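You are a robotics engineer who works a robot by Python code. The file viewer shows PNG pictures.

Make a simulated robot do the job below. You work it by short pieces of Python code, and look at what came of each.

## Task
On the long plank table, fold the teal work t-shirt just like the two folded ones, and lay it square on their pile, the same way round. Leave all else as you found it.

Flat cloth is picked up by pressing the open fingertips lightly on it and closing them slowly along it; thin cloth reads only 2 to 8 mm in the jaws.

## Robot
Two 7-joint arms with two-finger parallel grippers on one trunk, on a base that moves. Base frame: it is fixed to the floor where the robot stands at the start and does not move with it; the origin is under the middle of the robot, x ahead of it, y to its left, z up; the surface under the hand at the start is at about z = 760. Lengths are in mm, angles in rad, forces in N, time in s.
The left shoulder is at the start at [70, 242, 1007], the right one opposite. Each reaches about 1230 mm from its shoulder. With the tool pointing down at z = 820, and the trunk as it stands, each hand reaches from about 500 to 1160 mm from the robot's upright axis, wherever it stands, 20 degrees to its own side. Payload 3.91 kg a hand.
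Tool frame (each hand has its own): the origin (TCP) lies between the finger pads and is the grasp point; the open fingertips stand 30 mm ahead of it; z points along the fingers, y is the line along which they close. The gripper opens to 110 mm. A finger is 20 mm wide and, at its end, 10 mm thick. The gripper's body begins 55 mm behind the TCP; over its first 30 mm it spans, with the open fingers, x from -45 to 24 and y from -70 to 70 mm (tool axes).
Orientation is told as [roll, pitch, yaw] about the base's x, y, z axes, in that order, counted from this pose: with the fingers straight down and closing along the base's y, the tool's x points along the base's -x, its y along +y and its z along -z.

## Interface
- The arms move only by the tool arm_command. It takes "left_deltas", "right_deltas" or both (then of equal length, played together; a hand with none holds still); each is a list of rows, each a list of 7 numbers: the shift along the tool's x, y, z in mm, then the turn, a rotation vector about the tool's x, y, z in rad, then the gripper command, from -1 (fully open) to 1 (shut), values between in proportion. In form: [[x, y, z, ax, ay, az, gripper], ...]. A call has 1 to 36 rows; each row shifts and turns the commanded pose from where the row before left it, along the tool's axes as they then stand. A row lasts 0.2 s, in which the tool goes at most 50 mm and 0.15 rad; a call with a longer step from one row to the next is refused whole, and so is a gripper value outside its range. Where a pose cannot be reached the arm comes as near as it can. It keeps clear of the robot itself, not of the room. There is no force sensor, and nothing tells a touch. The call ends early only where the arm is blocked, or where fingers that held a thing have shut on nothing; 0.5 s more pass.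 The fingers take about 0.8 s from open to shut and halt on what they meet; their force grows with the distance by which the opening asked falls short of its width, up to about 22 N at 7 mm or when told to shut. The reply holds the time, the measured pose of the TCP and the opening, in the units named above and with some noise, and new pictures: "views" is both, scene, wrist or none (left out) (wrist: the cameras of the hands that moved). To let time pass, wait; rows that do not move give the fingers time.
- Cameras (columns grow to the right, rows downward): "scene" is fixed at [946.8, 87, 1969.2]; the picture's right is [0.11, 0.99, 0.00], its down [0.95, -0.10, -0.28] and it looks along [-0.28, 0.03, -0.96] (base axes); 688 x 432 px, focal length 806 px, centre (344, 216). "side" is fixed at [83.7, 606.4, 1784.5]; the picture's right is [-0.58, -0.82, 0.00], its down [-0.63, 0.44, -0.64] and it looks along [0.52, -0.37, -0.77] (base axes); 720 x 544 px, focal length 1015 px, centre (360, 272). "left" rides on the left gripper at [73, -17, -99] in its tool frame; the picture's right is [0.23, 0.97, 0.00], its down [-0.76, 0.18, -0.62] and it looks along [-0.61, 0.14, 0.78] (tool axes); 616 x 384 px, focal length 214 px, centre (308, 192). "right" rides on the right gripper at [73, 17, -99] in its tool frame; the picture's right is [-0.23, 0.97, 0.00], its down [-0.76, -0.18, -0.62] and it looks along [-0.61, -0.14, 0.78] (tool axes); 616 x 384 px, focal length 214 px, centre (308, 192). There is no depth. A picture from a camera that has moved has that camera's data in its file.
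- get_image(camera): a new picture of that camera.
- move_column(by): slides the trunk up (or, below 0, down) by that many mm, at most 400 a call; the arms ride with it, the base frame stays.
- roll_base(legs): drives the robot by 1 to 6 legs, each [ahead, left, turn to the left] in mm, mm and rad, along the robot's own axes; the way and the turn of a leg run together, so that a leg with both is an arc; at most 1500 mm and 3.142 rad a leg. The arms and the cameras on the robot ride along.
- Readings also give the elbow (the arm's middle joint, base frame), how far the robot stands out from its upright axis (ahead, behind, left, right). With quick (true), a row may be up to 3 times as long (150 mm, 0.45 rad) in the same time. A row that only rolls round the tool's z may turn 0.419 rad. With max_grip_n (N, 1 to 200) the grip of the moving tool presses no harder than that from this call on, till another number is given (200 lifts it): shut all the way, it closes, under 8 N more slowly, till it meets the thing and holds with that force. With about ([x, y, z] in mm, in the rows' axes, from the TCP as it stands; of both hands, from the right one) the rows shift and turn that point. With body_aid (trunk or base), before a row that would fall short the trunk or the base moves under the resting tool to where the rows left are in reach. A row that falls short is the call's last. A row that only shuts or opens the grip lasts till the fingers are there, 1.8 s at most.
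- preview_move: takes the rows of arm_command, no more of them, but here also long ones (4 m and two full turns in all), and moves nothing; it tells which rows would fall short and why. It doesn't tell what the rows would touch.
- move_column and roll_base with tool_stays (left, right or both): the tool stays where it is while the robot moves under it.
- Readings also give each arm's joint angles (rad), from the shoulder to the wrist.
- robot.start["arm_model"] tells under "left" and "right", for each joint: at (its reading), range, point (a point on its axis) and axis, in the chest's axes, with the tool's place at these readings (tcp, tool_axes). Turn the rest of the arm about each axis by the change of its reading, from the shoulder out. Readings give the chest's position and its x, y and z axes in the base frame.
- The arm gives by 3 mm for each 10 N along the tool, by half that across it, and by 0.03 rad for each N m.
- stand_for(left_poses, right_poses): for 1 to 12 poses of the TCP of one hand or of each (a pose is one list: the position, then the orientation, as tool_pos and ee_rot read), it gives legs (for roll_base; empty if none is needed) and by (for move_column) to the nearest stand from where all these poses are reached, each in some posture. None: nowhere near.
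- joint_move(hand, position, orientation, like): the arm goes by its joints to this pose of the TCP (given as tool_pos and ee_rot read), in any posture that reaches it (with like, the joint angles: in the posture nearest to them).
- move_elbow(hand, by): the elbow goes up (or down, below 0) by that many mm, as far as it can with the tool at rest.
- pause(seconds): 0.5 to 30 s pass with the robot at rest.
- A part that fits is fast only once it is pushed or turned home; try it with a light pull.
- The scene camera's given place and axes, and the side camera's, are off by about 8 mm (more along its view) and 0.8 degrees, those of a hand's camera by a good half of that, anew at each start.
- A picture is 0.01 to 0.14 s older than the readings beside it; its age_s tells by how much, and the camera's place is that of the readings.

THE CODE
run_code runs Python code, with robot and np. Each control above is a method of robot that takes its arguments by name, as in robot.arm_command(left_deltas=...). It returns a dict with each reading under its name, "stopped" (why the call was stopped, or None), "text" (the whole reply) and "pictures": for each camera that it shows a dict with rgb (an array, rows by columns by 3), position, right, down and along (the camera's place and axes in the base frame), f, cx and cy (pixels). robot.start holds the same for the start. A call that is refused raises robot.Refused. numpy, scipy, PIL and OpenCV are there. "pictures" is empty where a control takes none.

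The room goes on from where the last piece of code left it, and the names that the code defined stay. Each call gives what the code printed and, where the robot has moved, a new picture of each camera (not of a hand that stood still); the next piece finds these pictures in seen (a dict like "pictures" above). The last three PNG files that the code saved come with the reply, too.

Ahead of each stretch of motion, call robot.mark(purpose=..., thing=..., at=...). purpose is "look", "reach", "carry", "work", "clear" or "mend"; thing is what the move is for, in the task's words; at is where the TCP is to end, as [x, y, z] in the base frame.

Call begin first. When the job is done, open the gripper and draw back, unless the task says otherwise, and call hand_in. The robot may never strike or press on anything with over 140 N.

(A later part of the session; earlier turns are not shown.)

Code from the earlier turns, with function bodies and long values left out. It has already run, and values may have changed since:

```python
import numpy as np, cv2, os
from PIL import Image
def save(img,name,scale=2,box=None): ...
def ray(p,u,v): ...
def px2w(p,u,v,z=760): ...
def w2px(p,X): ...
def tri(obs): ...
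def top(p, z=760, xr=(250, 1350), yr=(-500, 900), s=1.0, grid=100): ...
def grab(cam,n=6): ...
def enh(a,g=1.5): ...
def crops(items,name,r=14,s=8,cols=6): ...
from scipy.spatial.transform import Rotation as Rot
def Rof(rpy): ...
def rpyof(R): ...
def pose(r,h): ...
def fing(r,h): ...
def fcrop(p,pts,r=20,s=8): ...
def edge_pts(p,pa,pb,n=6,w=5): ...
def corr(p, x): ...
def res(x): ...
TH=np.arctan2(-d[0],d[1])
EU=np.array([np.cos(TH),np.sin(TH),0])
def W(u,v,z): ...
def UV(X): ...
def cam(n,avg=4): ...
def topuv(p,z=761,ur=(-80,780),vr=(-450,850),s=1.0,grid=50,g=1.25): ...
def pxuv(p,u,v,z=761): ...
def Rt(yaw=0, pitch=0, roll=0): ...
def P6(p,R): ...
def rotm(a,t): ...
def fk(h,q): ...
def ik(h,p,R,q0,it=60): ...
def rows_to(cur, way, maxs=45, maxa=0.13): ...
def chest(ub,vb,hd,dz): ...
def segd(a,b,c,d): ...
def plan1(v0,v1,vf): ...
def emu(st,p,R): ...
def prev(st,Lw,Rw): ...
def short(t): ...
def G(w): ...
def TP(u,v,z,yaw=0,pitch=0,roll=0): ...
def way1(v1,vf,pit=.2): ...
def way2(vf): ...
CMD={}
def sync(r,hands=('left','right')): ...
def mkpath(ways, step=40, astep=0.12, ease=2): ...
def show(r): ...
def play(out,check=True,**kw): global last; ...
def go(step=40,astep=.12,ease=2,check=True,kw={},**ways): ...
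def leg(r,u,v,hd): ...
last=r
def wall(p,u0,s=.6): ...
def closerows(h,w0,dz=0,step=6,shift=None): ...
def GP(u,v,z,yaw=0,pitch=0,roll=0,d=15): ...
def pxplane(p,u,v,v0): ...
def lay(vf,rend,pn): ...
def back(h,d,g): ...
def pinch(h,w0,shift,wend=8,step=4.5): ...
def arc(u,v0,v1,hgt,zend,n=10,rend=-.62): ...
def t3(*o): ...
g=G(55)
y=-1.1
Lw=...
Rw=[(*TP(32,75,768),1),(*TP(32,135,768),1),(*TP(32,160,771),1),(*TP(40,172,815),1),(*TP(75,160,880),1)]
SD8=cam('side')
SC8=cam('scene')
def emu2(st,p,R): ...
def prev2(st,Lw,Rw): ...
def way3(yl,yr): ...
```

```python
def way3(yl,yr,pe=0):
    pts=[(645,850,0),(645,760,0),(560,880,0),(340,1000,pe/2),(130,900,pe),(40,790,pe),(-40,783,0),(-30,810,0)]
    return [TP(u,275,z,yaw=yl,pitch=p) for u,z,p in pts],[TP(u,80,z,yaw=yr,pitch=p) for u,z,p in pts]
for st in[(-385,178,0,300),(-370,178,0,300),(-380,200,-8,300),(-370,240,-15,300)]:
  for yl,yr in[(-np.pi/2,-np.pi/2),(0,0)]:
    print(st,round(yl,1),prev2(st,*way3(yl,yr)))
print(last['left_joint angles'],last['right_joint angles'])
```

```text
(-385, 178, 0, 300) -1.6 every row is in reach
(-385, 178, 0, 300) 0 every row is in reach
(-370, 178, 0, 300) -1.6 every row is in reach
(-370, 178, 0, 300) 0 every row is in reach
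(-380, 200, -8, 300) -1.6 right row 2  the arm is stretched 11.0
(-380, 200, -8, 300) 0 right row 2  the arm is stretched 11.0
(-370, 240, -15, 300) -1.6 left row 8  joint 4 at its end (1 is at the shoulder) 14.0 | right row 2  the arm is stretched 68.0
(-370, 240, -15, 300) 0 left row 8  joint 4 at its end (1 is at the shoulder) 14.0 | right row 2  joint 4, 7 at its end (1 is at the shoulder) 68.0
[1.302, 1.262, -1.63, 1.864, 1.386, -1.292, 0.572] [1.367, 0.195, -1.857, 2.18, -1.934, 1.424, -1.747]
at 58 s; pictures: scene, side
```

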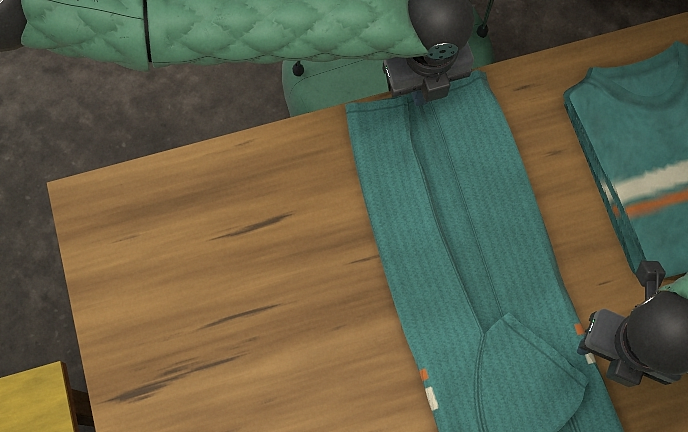

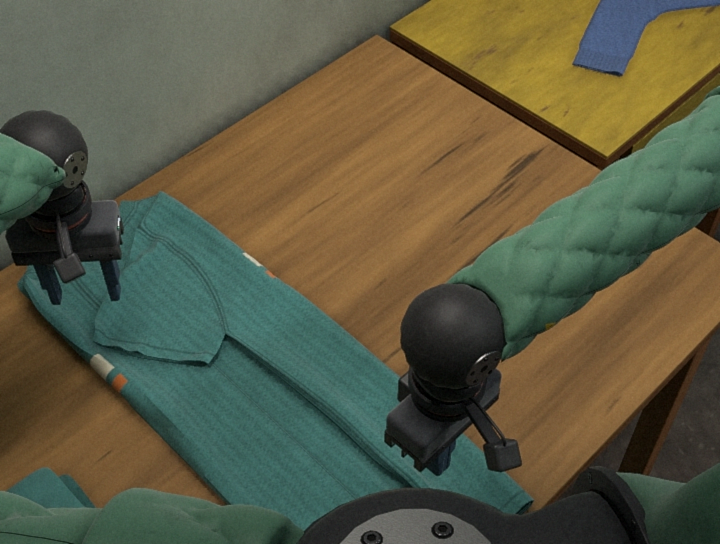

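```python
robot.mark(purpose='reach',thing='teal work t-shirt',at=[float(a) for a in TP(645,275,762)[0]])
lg=leg(last,-376,178,0.0);print(lg)
r=robot.roll_base(legs=[lg],tool_stays='both');last=r;print(r['text']);show(r);sync(r)
print(UV(r['robot x, y, heading'][:2]),np.degrees(r['robot x, y, heading'][2]-TH))
```

```text
[6.330724728535923, -118.42647170720447, 0.6398345462730929]
t: 63.6
left_tool_pos: [849.9, 445.4, 913.1]
left_ee_rot: [0.003, -0.002, -0.524]
left_finger_gap: 54.6
left_joint angles: [1.372, 0.529, -1.637, 1.454, 1.405, -1.381, 0.253]
left_elbow: [462.0, 759.0, 1209.0]
right_tool_pos: [451.7, 251.4, 910.8]
right_ee_rot: [0.0, -0.003, 0.178]
right_finger_gap: 0.0
right_joint angles: [1.337, 0.56, -1.836, 2.339, -2.002, 1.442, -1.312]
right_elbow: [616.9, -212.0, 1187.0]
trunk travel left (down, up): [-753.0, 187.0]
robot x, y, heading: [5.9, 189.7, 0.173]
stands out: [930.0, 270.0, 570.0, 580.0]
chest position: [20.4, 191.6, 1306.8]
chest axes: [[0.9852, 0.1712, -0.0103], [-0.1712, 0.9852, -0.0002], [0.0101, 0.002, 0.9999]]
left tip [499.7 281.  883.1] err [-0.4  1.   3.1] aerr 0.005 gap 54.6 elbow [ 174.  659. 1209.]
right tip [ 73.2 161.3 880.8] err [-1.8  1.3  0.8] aerr 0.004 gap 0.0 elbow [ 153. -324. 1187.]
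t 63.6 stopped None
[-376.49140672  180.37138396    0.        ] -0.3915906563350865
at 64 s; pictures: scene, side
```

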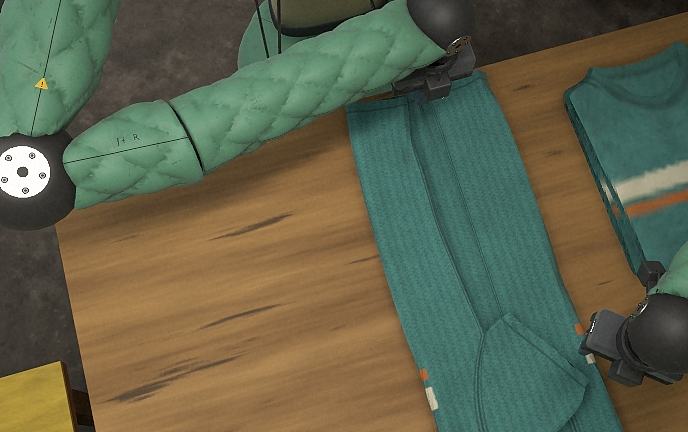

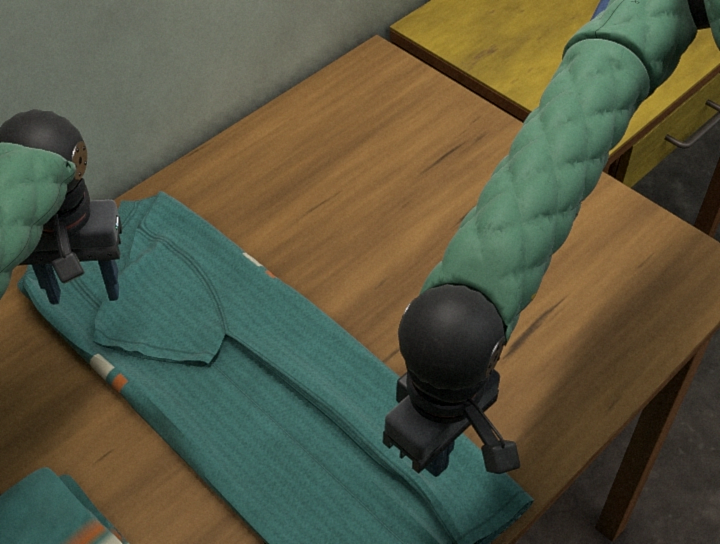

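```python
Y=-np.pi/2;g=G(42);vL,vR=274,88
pth=[(58,762),(110,837),(190,912),(270,977),(340,1000),(410,977),(480,920),(550,852),(600,807),(620,787)]
Lw=[(*TP(250,285,875,yaw=-1.3),g),(*TP(55,vL+3,830,yaw=Y),g),(*TP(40,vL,792,yaw=Y),g)]
Rw=[(*TP(70,95,865,yaw=-.9),g),(*TP(45,vR,825,yaw=Y),g),(*TP(40,vR,792,yaw=Y),g)]
t=robot.preview_move(left_deltas=rows_to(CMD['left'][:2],Lw+[(*TP(u,vL,z,yaw=Y),g) for u,z in pth]),right_deltas=rows_to(CMD['right'][:2],Rw+[(*TP(u,vR,z,yaw=Y),g) for u,z in pth]))['text']
print(t)
if 'short' not in t:
    robot.mark(purpose='reach',thing='teal work t-shirt',at=[float(a) for a in TP(40,vL,762)[0]])
    r=go(left=Lw,right=Rw,step=42,astep=.135)
    LF9=cam('left');RT9=cam('right')
    Image.fromarray(np.hstack([topuv(LF9,766,(-40,140),(180,340),4,20),topuv(RT9,766,(-40,140),(20,180),4,20)])).save('a.png')
```

```text
every row is in reach
left tip [ 39.7 274.5 791.9] err [-0.3  0.3 -0.1] aerr 0.005 gap 42.0 elbow [  87.  756. 1137.]
right tip [ 40.4  87.7 791.9] err [ 0.4 -0.3 -0.1] aerr 0.004 gap 42.0 elbow [  43. -408. 1079.]
t 67.6 stopped None
at 68 s; pictures: scene, right, left, side, a.png
```

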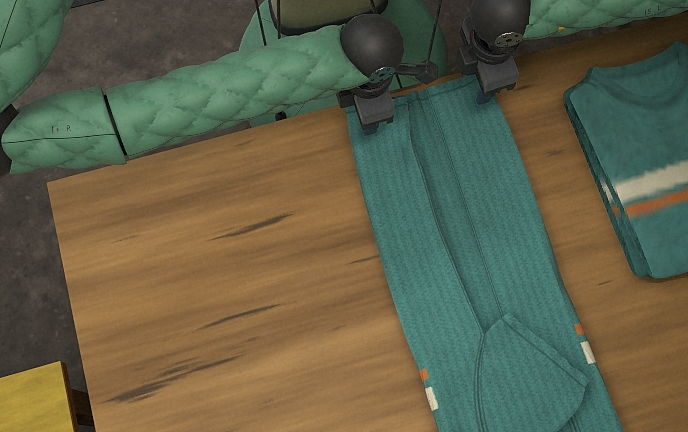

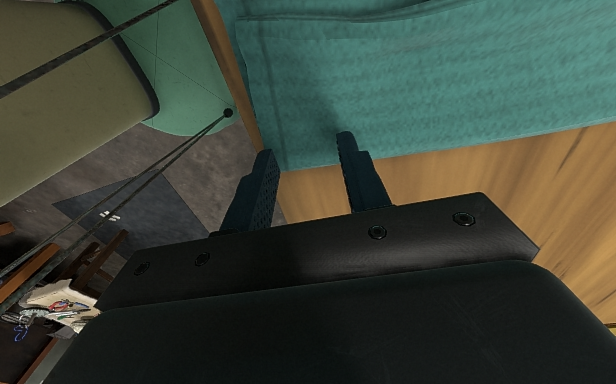

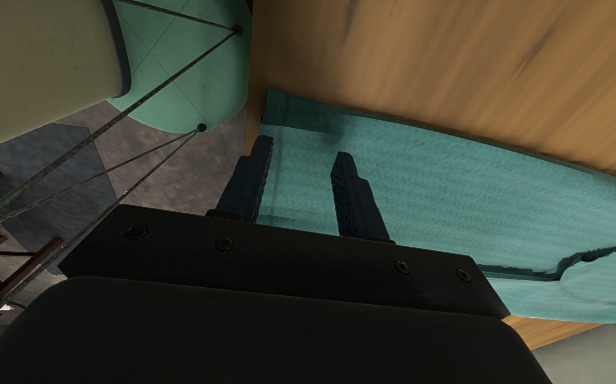

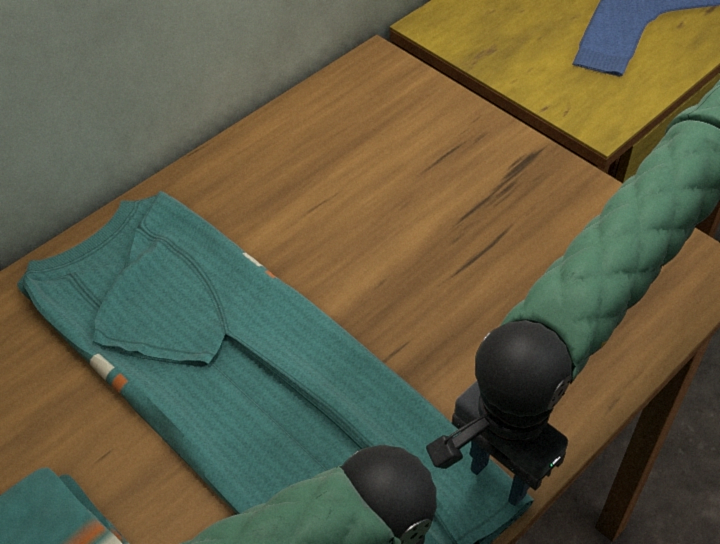

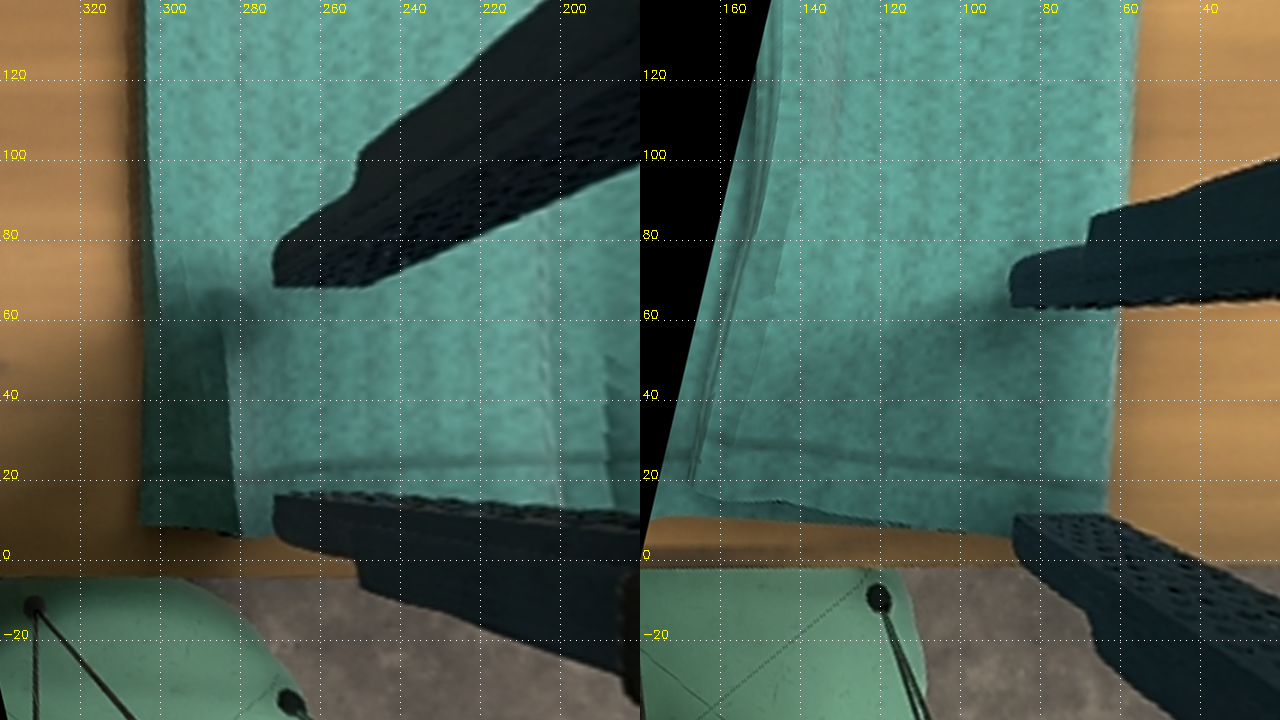

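```python
vL=272
r=go(left=[(*TP(41,vL,760.5,yaw=Y),g)],right=[(*TP(40,vR,760.5,yaw=Y),g)],step=14,ease=1)
r=play({'left':pinch('left',42,EU,wend=9),'right':pinch('right',42,EU,wend=9)})
save(enh(cam('right')['rgb'],1.8),'a.png',4,(140,20,480,240))
save(enh(cam('left')['rgb'],1.8),'b.png',4,(140,20,480,240))
```

```text
left tip [ 40.3 273.3 764.2] err [-0.7  1.1  3.7] aerr 0.008 gap 42.0 elbow [  84.  751. 1122.]
right tip [ 39.8  87.8 764.5] err [-0.1 -0.1  4. ] aerr 0.006 gap 42.0 elbow [  37. -406. 1067.]
t 68.9 stopped None
left tip [ 56.  272.5 764.3] err [-1.4  0.5  3.8] aerr 0.004 gap 8.1 elbow [  86.  752. 1126.]
right tip [ 55.3  88.3 764.5] err [-1.2  0.4  4. ] aerr 0.005 gap 7.8 elbow [  44. -404. 1073.]
t 70.7 stopped None
at 71 s; pictures: scene, right, left, side, a.png, b.png
```

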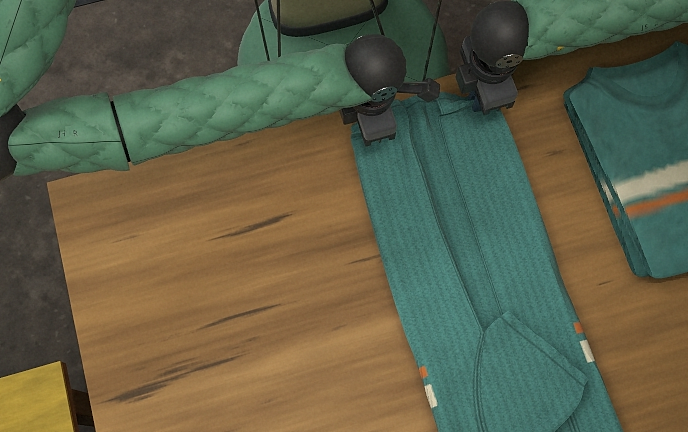

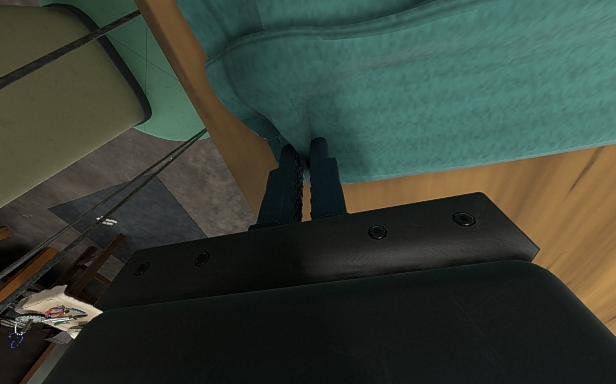

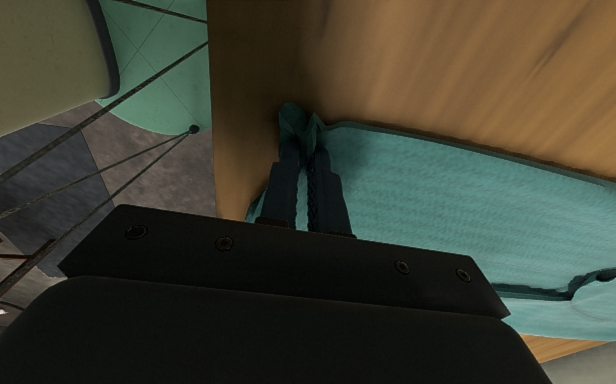

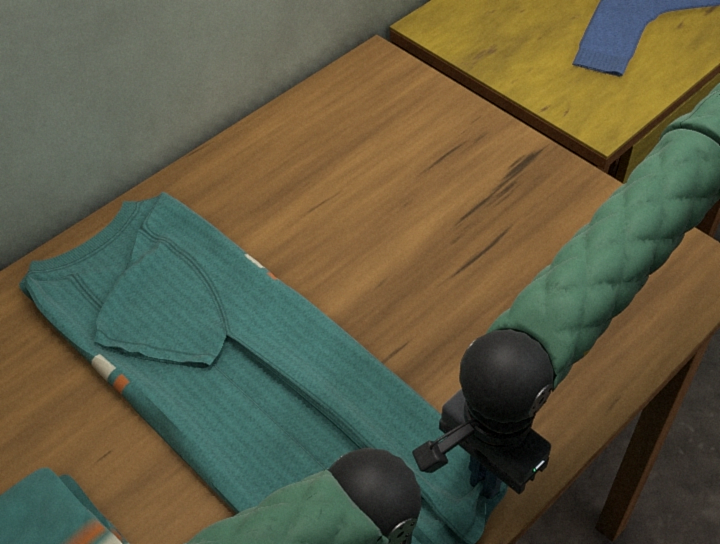

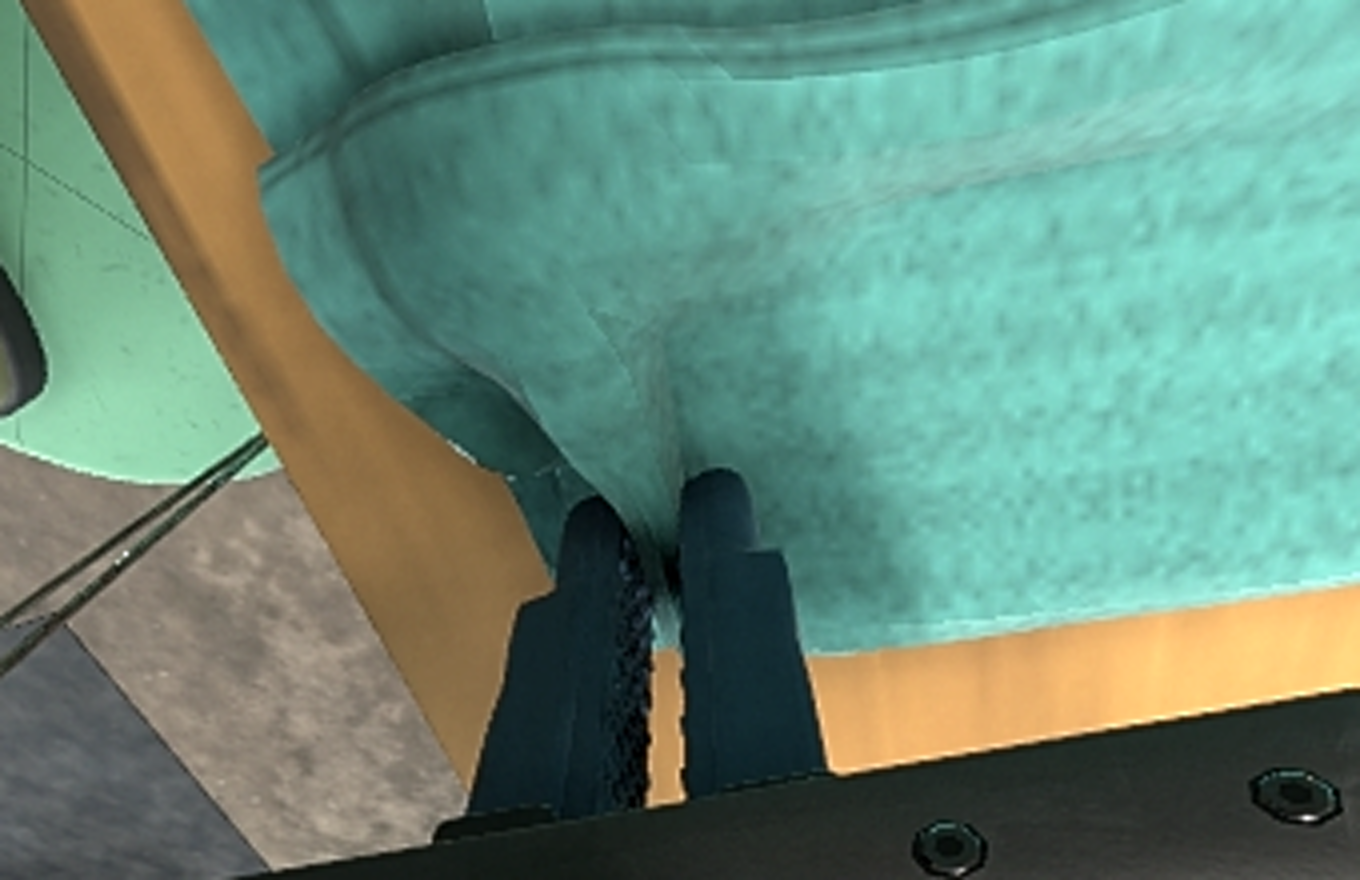

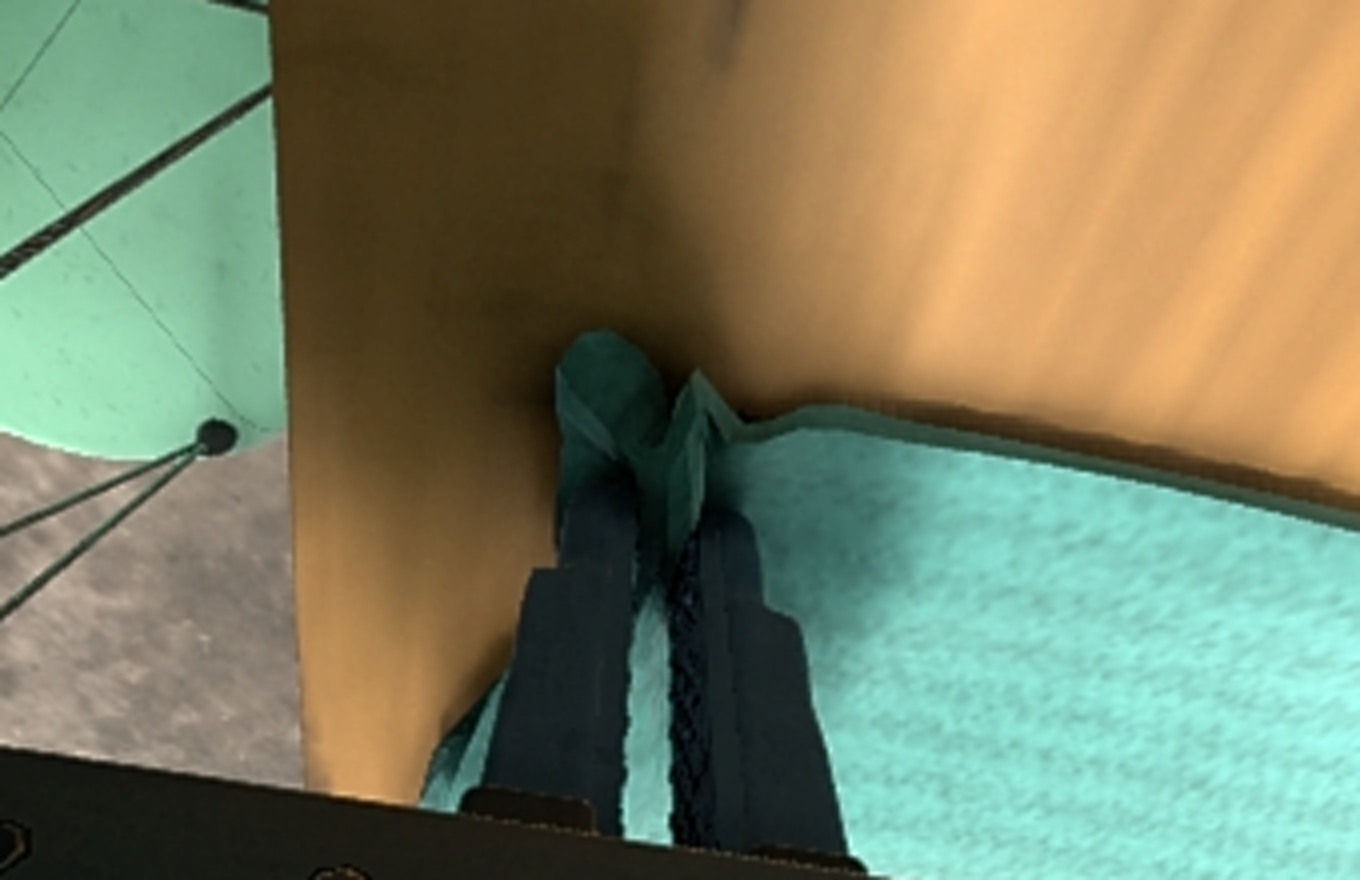

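```python
pth=[(105,835),(185,912),(265,975),(337,998),(407,975),(477,918),(545,853),(594,810),(615,789)]
Lw=[(*TP(u,272,z,yaw=Y),1) for u,z in pth]
Rw=[(*TP(u,88-7*min(1,(i+1)/4),z,yaw=Y),1) for i,(u,z) in enumerate(pth)]
robot.mark(purpose='work',thing='teal work t-shirt',at=[float(a) for a in Lw[-1][0]])
r=go(left=Lw,right=Rw,step=32,ease=3)
SD10=cam('side');SC10=cam('scene')
Image.fromarray(np.hstack([topuv(SC10,772,ur=(250,750),vr=(-20,400),s=1.7),topuv(SD10,772,ur=(250,750),vr=(-20,400),s=1.7)])).save('a.png')
```

```text
left tip [615.  273.1 788.3] err [-0.   1.1 -0.7] aerr 0.0 gap 7.8 elbow [ 207.  542. 1172.]
right tip [615.   80.1 789.6] err [-0.1 -0.9  0.6] aerr 0.004 gap 7.8 elbow [ 193. -186. 1139.]
t 76.4 stopped None
at 77 s; pictures: scene, right, left, side, a.png
```

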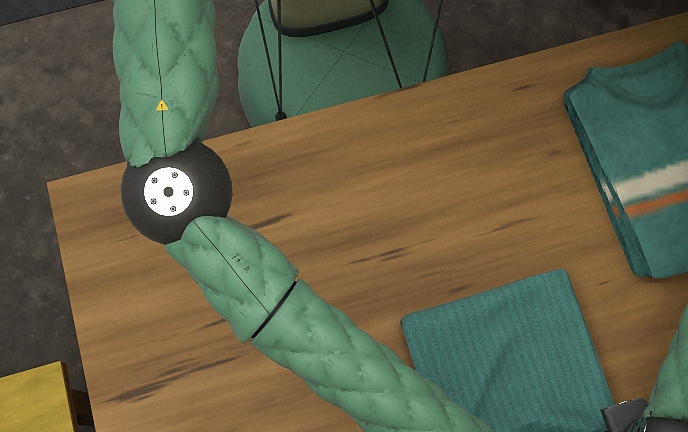

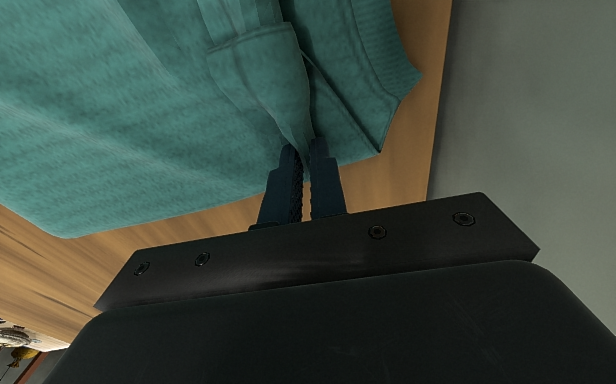

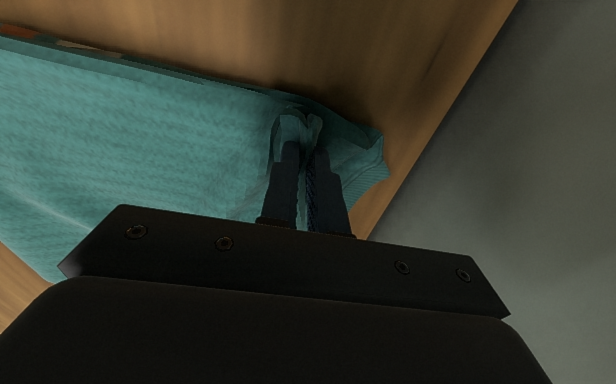

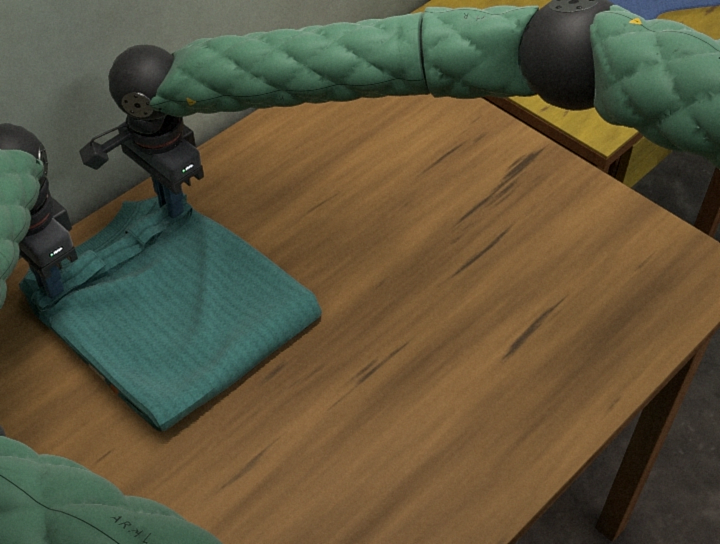

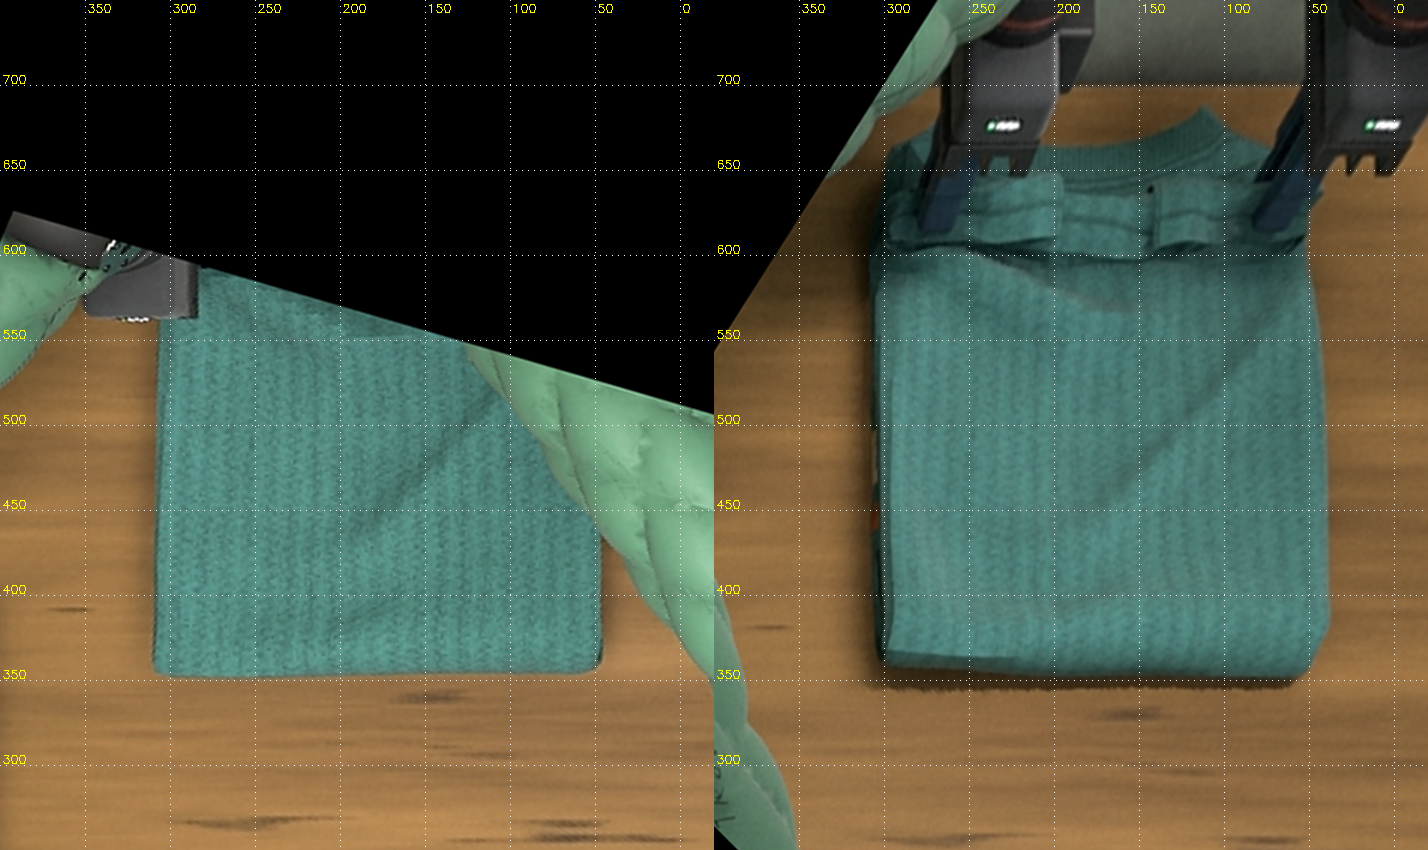

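```python
robot.mark(purpose='clear',thing='teal work t-shirt',at=[float(a) for a in TP(680,272,830)[0]])
g=G(24)
sw=[(615,789,0),(620,786,.03),(632,784,.09),(647,784,.15),(662,785,.22),(676,786,.28),(686,790,.32),(688,803,.33)]
o={'left':[(*TP(u,272,z+3,yaw=Y,pitch=p),g) for u,z,p in sw],'right':[(*TP(u,81,z-2,yaw=Y,pitch=p),g) for u,z,p in sw]}
r=play(o)
if r:
    g=G(40)
    robot.mark(purpose='reach',thing='teal work t-shirt',at=[float(a) for a in TP(369,280,768)[0]])
    r=go(left=[(*TP(640,274,850,yaw=Y,pitch=.25),g),(*TP(430,280,850,yaw=Y,pitch=.05),g),(*TP(369,280,812,yaw=Y),g)],
         right=[(*TP(640,80,850,yaw=Y,pitch=.25),g),(*TP(430,76,850,yaw=Y,pitch=.05),g),(*TP(369,76,812,yaw=Y),g)],step=42)
    SD11=cam('side');SC11=cam('scene');LF11=cam('left');RT11=cam('right')
    save(enh(LF11['rgb'],1.6),'a.png',2.5,(140,0,616,260))
    save(enh(RT11['rgb'],1.6),'b.png',2.5,(140,0,616,260))
    save(enh(SD11['rgb'],1.6),'c.png',4,(0,170,340,450))
```

```text
left tip [688.  273.  805.7] err [-0.   0.9 -0.3] aerr 0.003 gap 23.7 elbow [ 210.  540. 1181.]
right tip [688.5  80.1 801.9] err [ 0.5 -0.7  0.9] aerr 0.006 gap 24.0 elbow [ 196. -182. 1146.]
t 79.4 stopped None
left tip [368.5 281.4 811.3] err [-0.6  1.5 -0.7] aerr 0.004 gap 39.9 elbow [ 145.  706. 1200.]
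right tip [368.9  75.4 812.7] err [-0.3 -0.6  0.7] aerr 0.004 gap 39.9 elbow [ 121. -354. 1145.]
t 82.2 stopped None
at 82 s; pictures: scene, right, left, side, a.png, b.png, c.png
```

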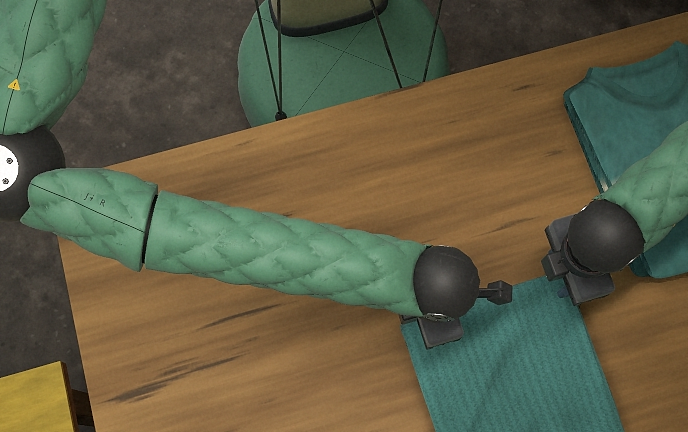

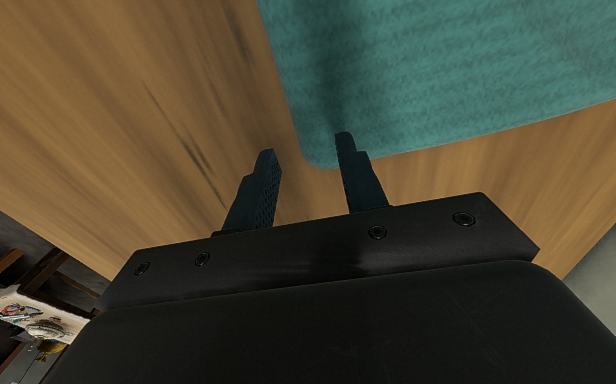

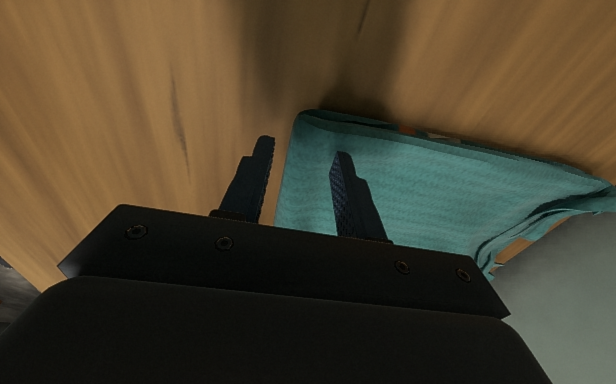

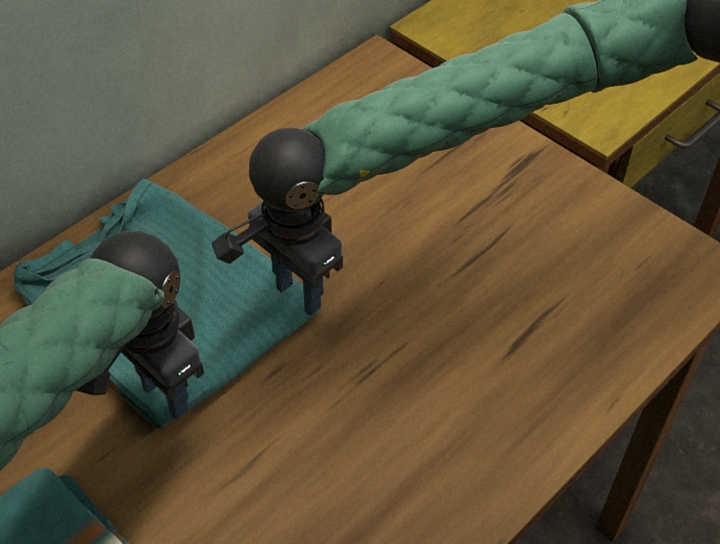

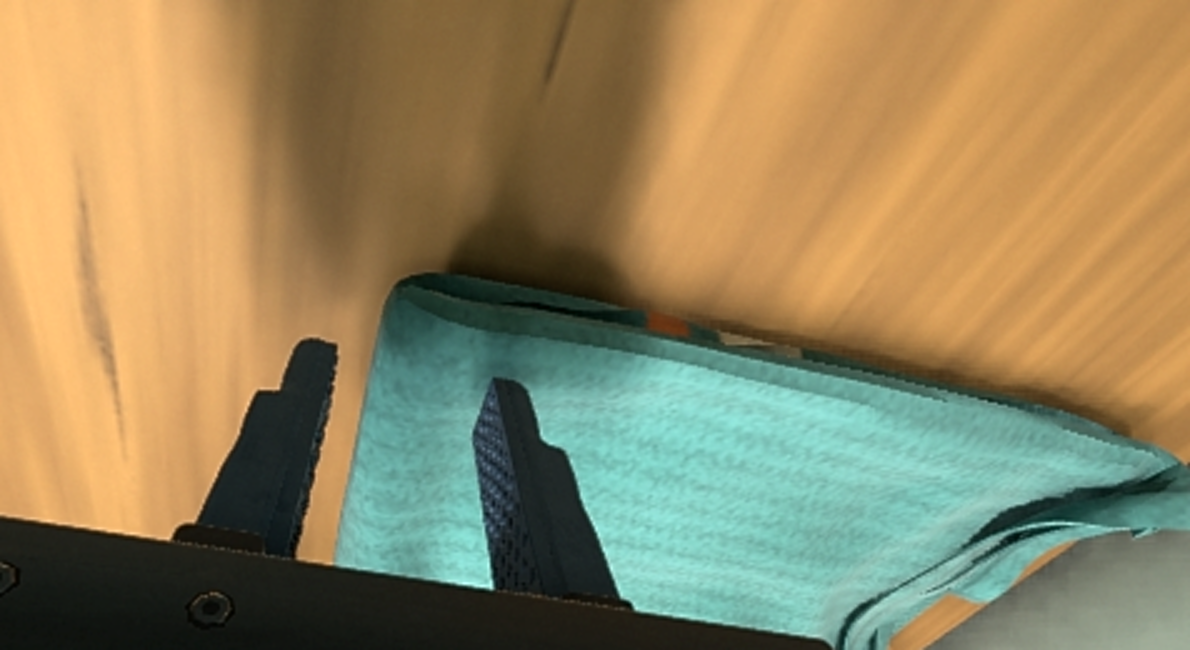

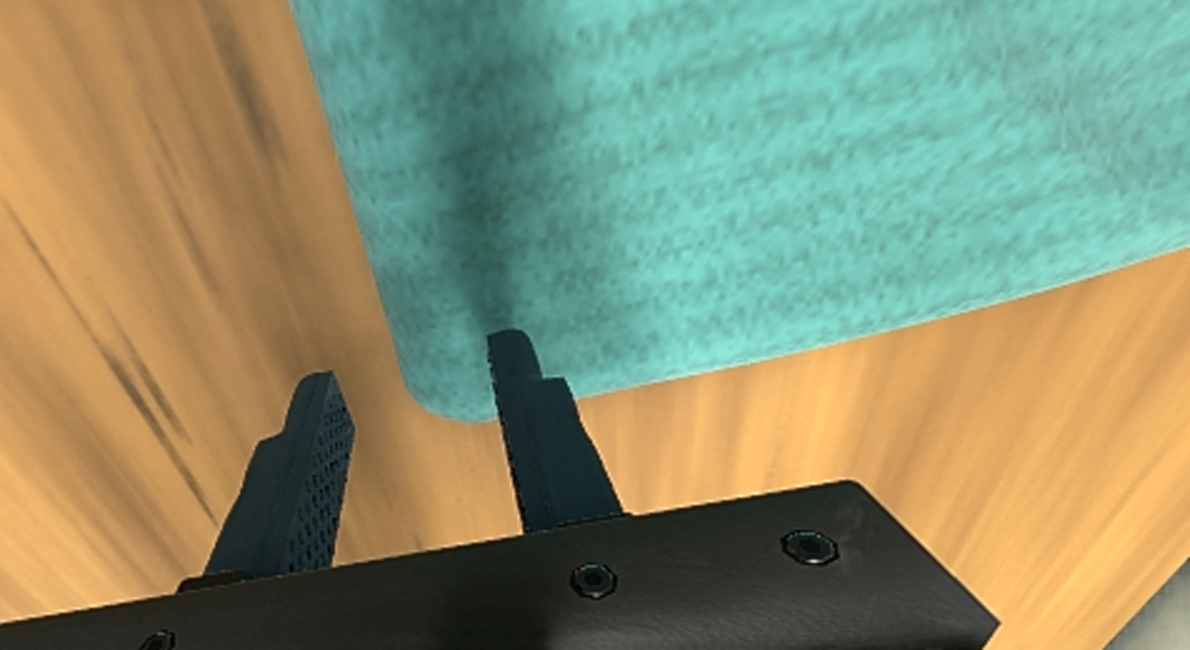

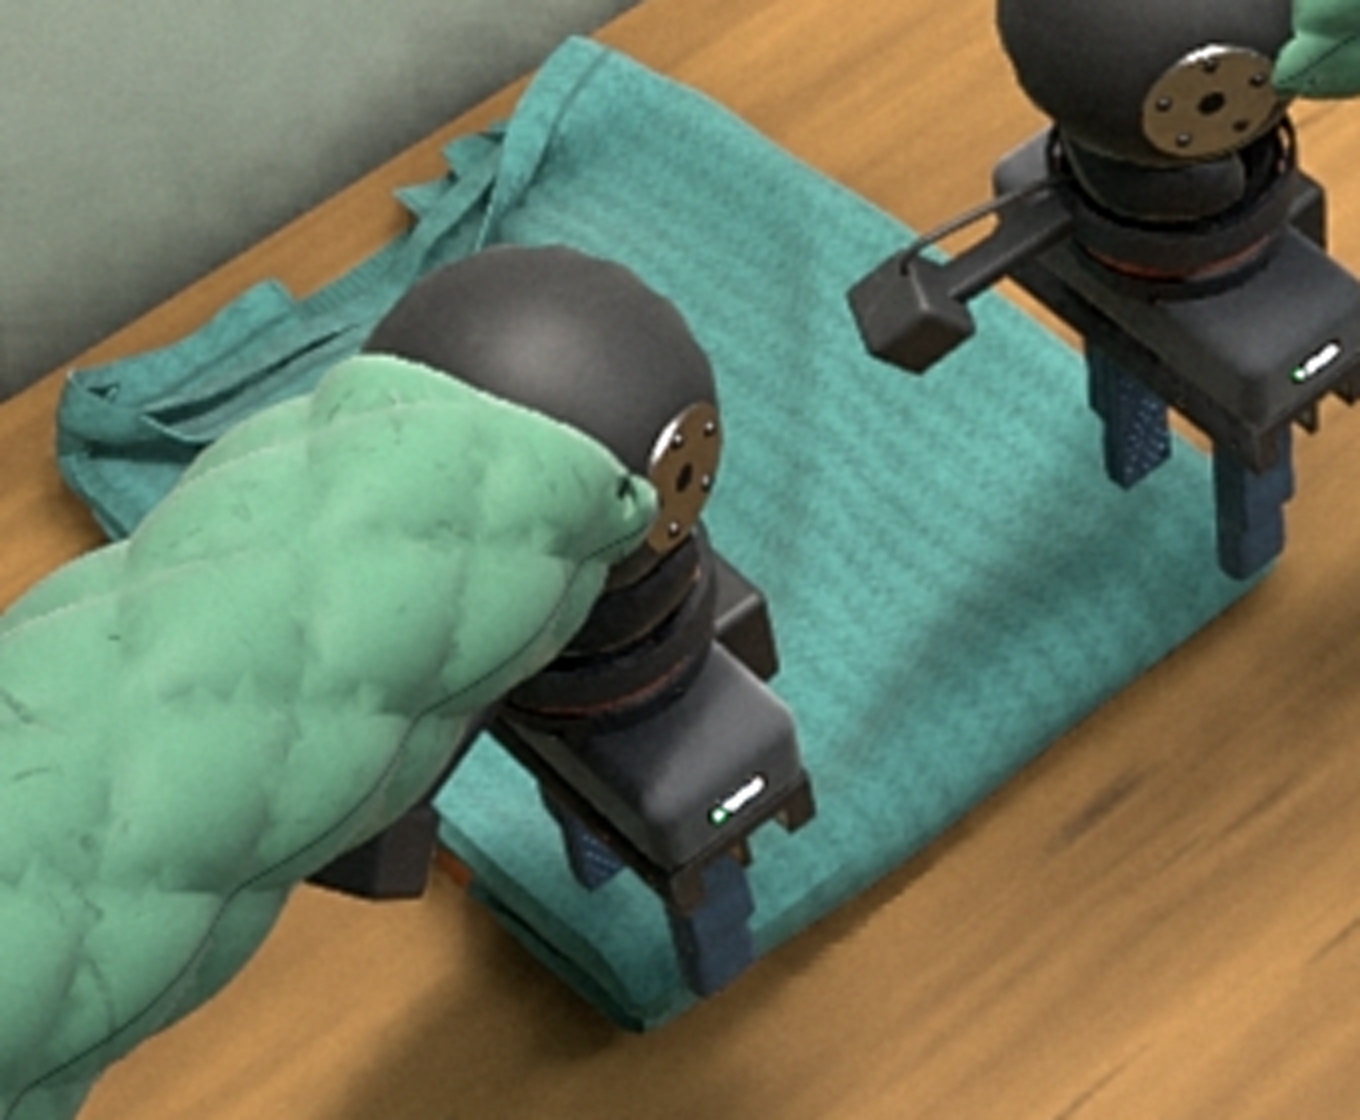

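```python
Image.fromarray(np.hstack([topuv(LF11,776,(310,470),(180,340),4,20),topuv(RT11,776,(310,470),(20,180),4,20)])).save('a.png')
print('hem right corner',pxuv(SD11,572/4,170+38/4,785),'hem left',pxuv(SD11,70/4,170+372/4,785),t3((SD11,70/4,170+372/4),(LF11,140+1137/2.5,535/2.5)))
print('collar tip',pxuv(SD11,445/4,170+150/4,764))
print('nose left',t3((SD11,643/4,170+1030/4),(LF11,140+403/2.5,283/2.5)))
Image.fromarray(topuv(SD11,780,ur=(300,750),vr=(-20,400),s=2)).save('b.png')
```

```text
hem right corner [691.2  72.5 785. ] hem left [683.6 280.7 785. ] (array([690.1, 271.2, 776.9]), [array([ 5. , -2.6]), array([ 7.2, -4.8])])
collar tip [697.6 126.6 764. ]
nose left (array([362.4, 299.5, 777.8]), [array([ 0.6, -0.7]), array([ 0.1, -1.5])])
at 82 s; pictures: a.png, b.png
```

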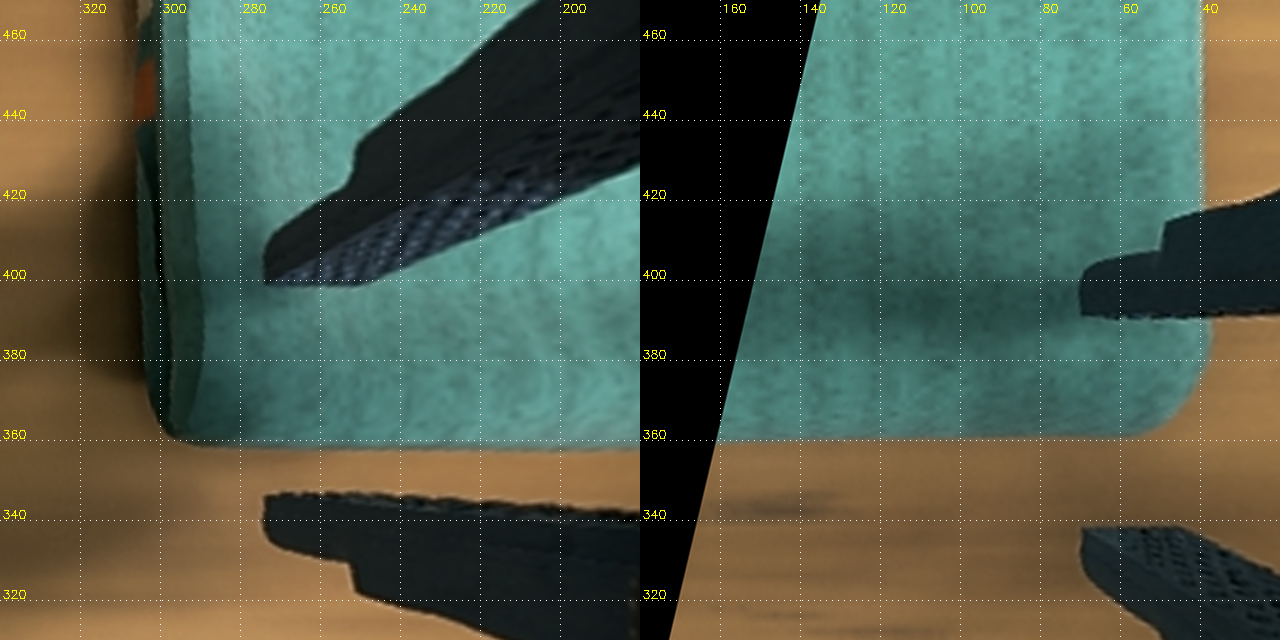

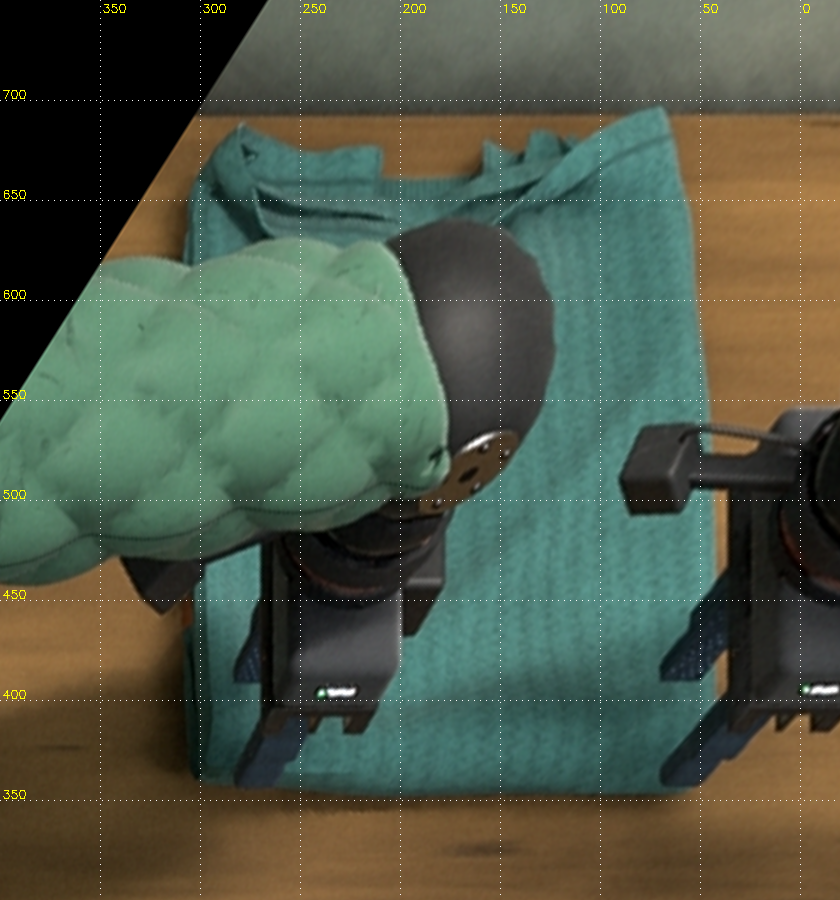

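```python
g=G(40)
r=go(left=[(*TP(375,277,767,yaw=Y),g)],right=[(*TP(375,76,766,yaw=Y),g)],step=14,ease=1)
save(enh(cam('left')['rgb'],1.8),'c.png',4,(180,40,480,240))
r=play({'left':pinch('left',40,EU,wend=10,step=4),'right':pinch('right',40,EU,wend=10,step=4)})
save(enh(cam('right')['rgb'],1.8),'a.png',4,(180,40,480,240))
save(enh(cam('left')['rgb'],1.8),'b.png',4,(180,40,480,240))
```

```text
left tip [375.  278.2 768.7] err [-0.2  1.3  1.7] aerr 0.006 gap 39.6 elbow [ 147.  692. 1175.]
right tip [375.6  75.6 768.8] err [ 0.4 -0.4  2.8] aerr 0.007 gap 39.9 elbow [ 120. -343. 1124.]
t 83.6 stopped None
left tip [389.4 277.3 768.8] err [-0.6  0.2  1.8] aerr 0.003 gap 9.0 elbow [ 152.  684. 1178.]
right tip [390.1  75.7 768.3] err [ 0.1 -0.3  2.3] aerr 0.003 gap 8.7 elbow [ 124. -335. 1124.]
t 85.5 stopped None
at 87 s; pictures: scene, right, left, side, c.png, a.png, b.png
```

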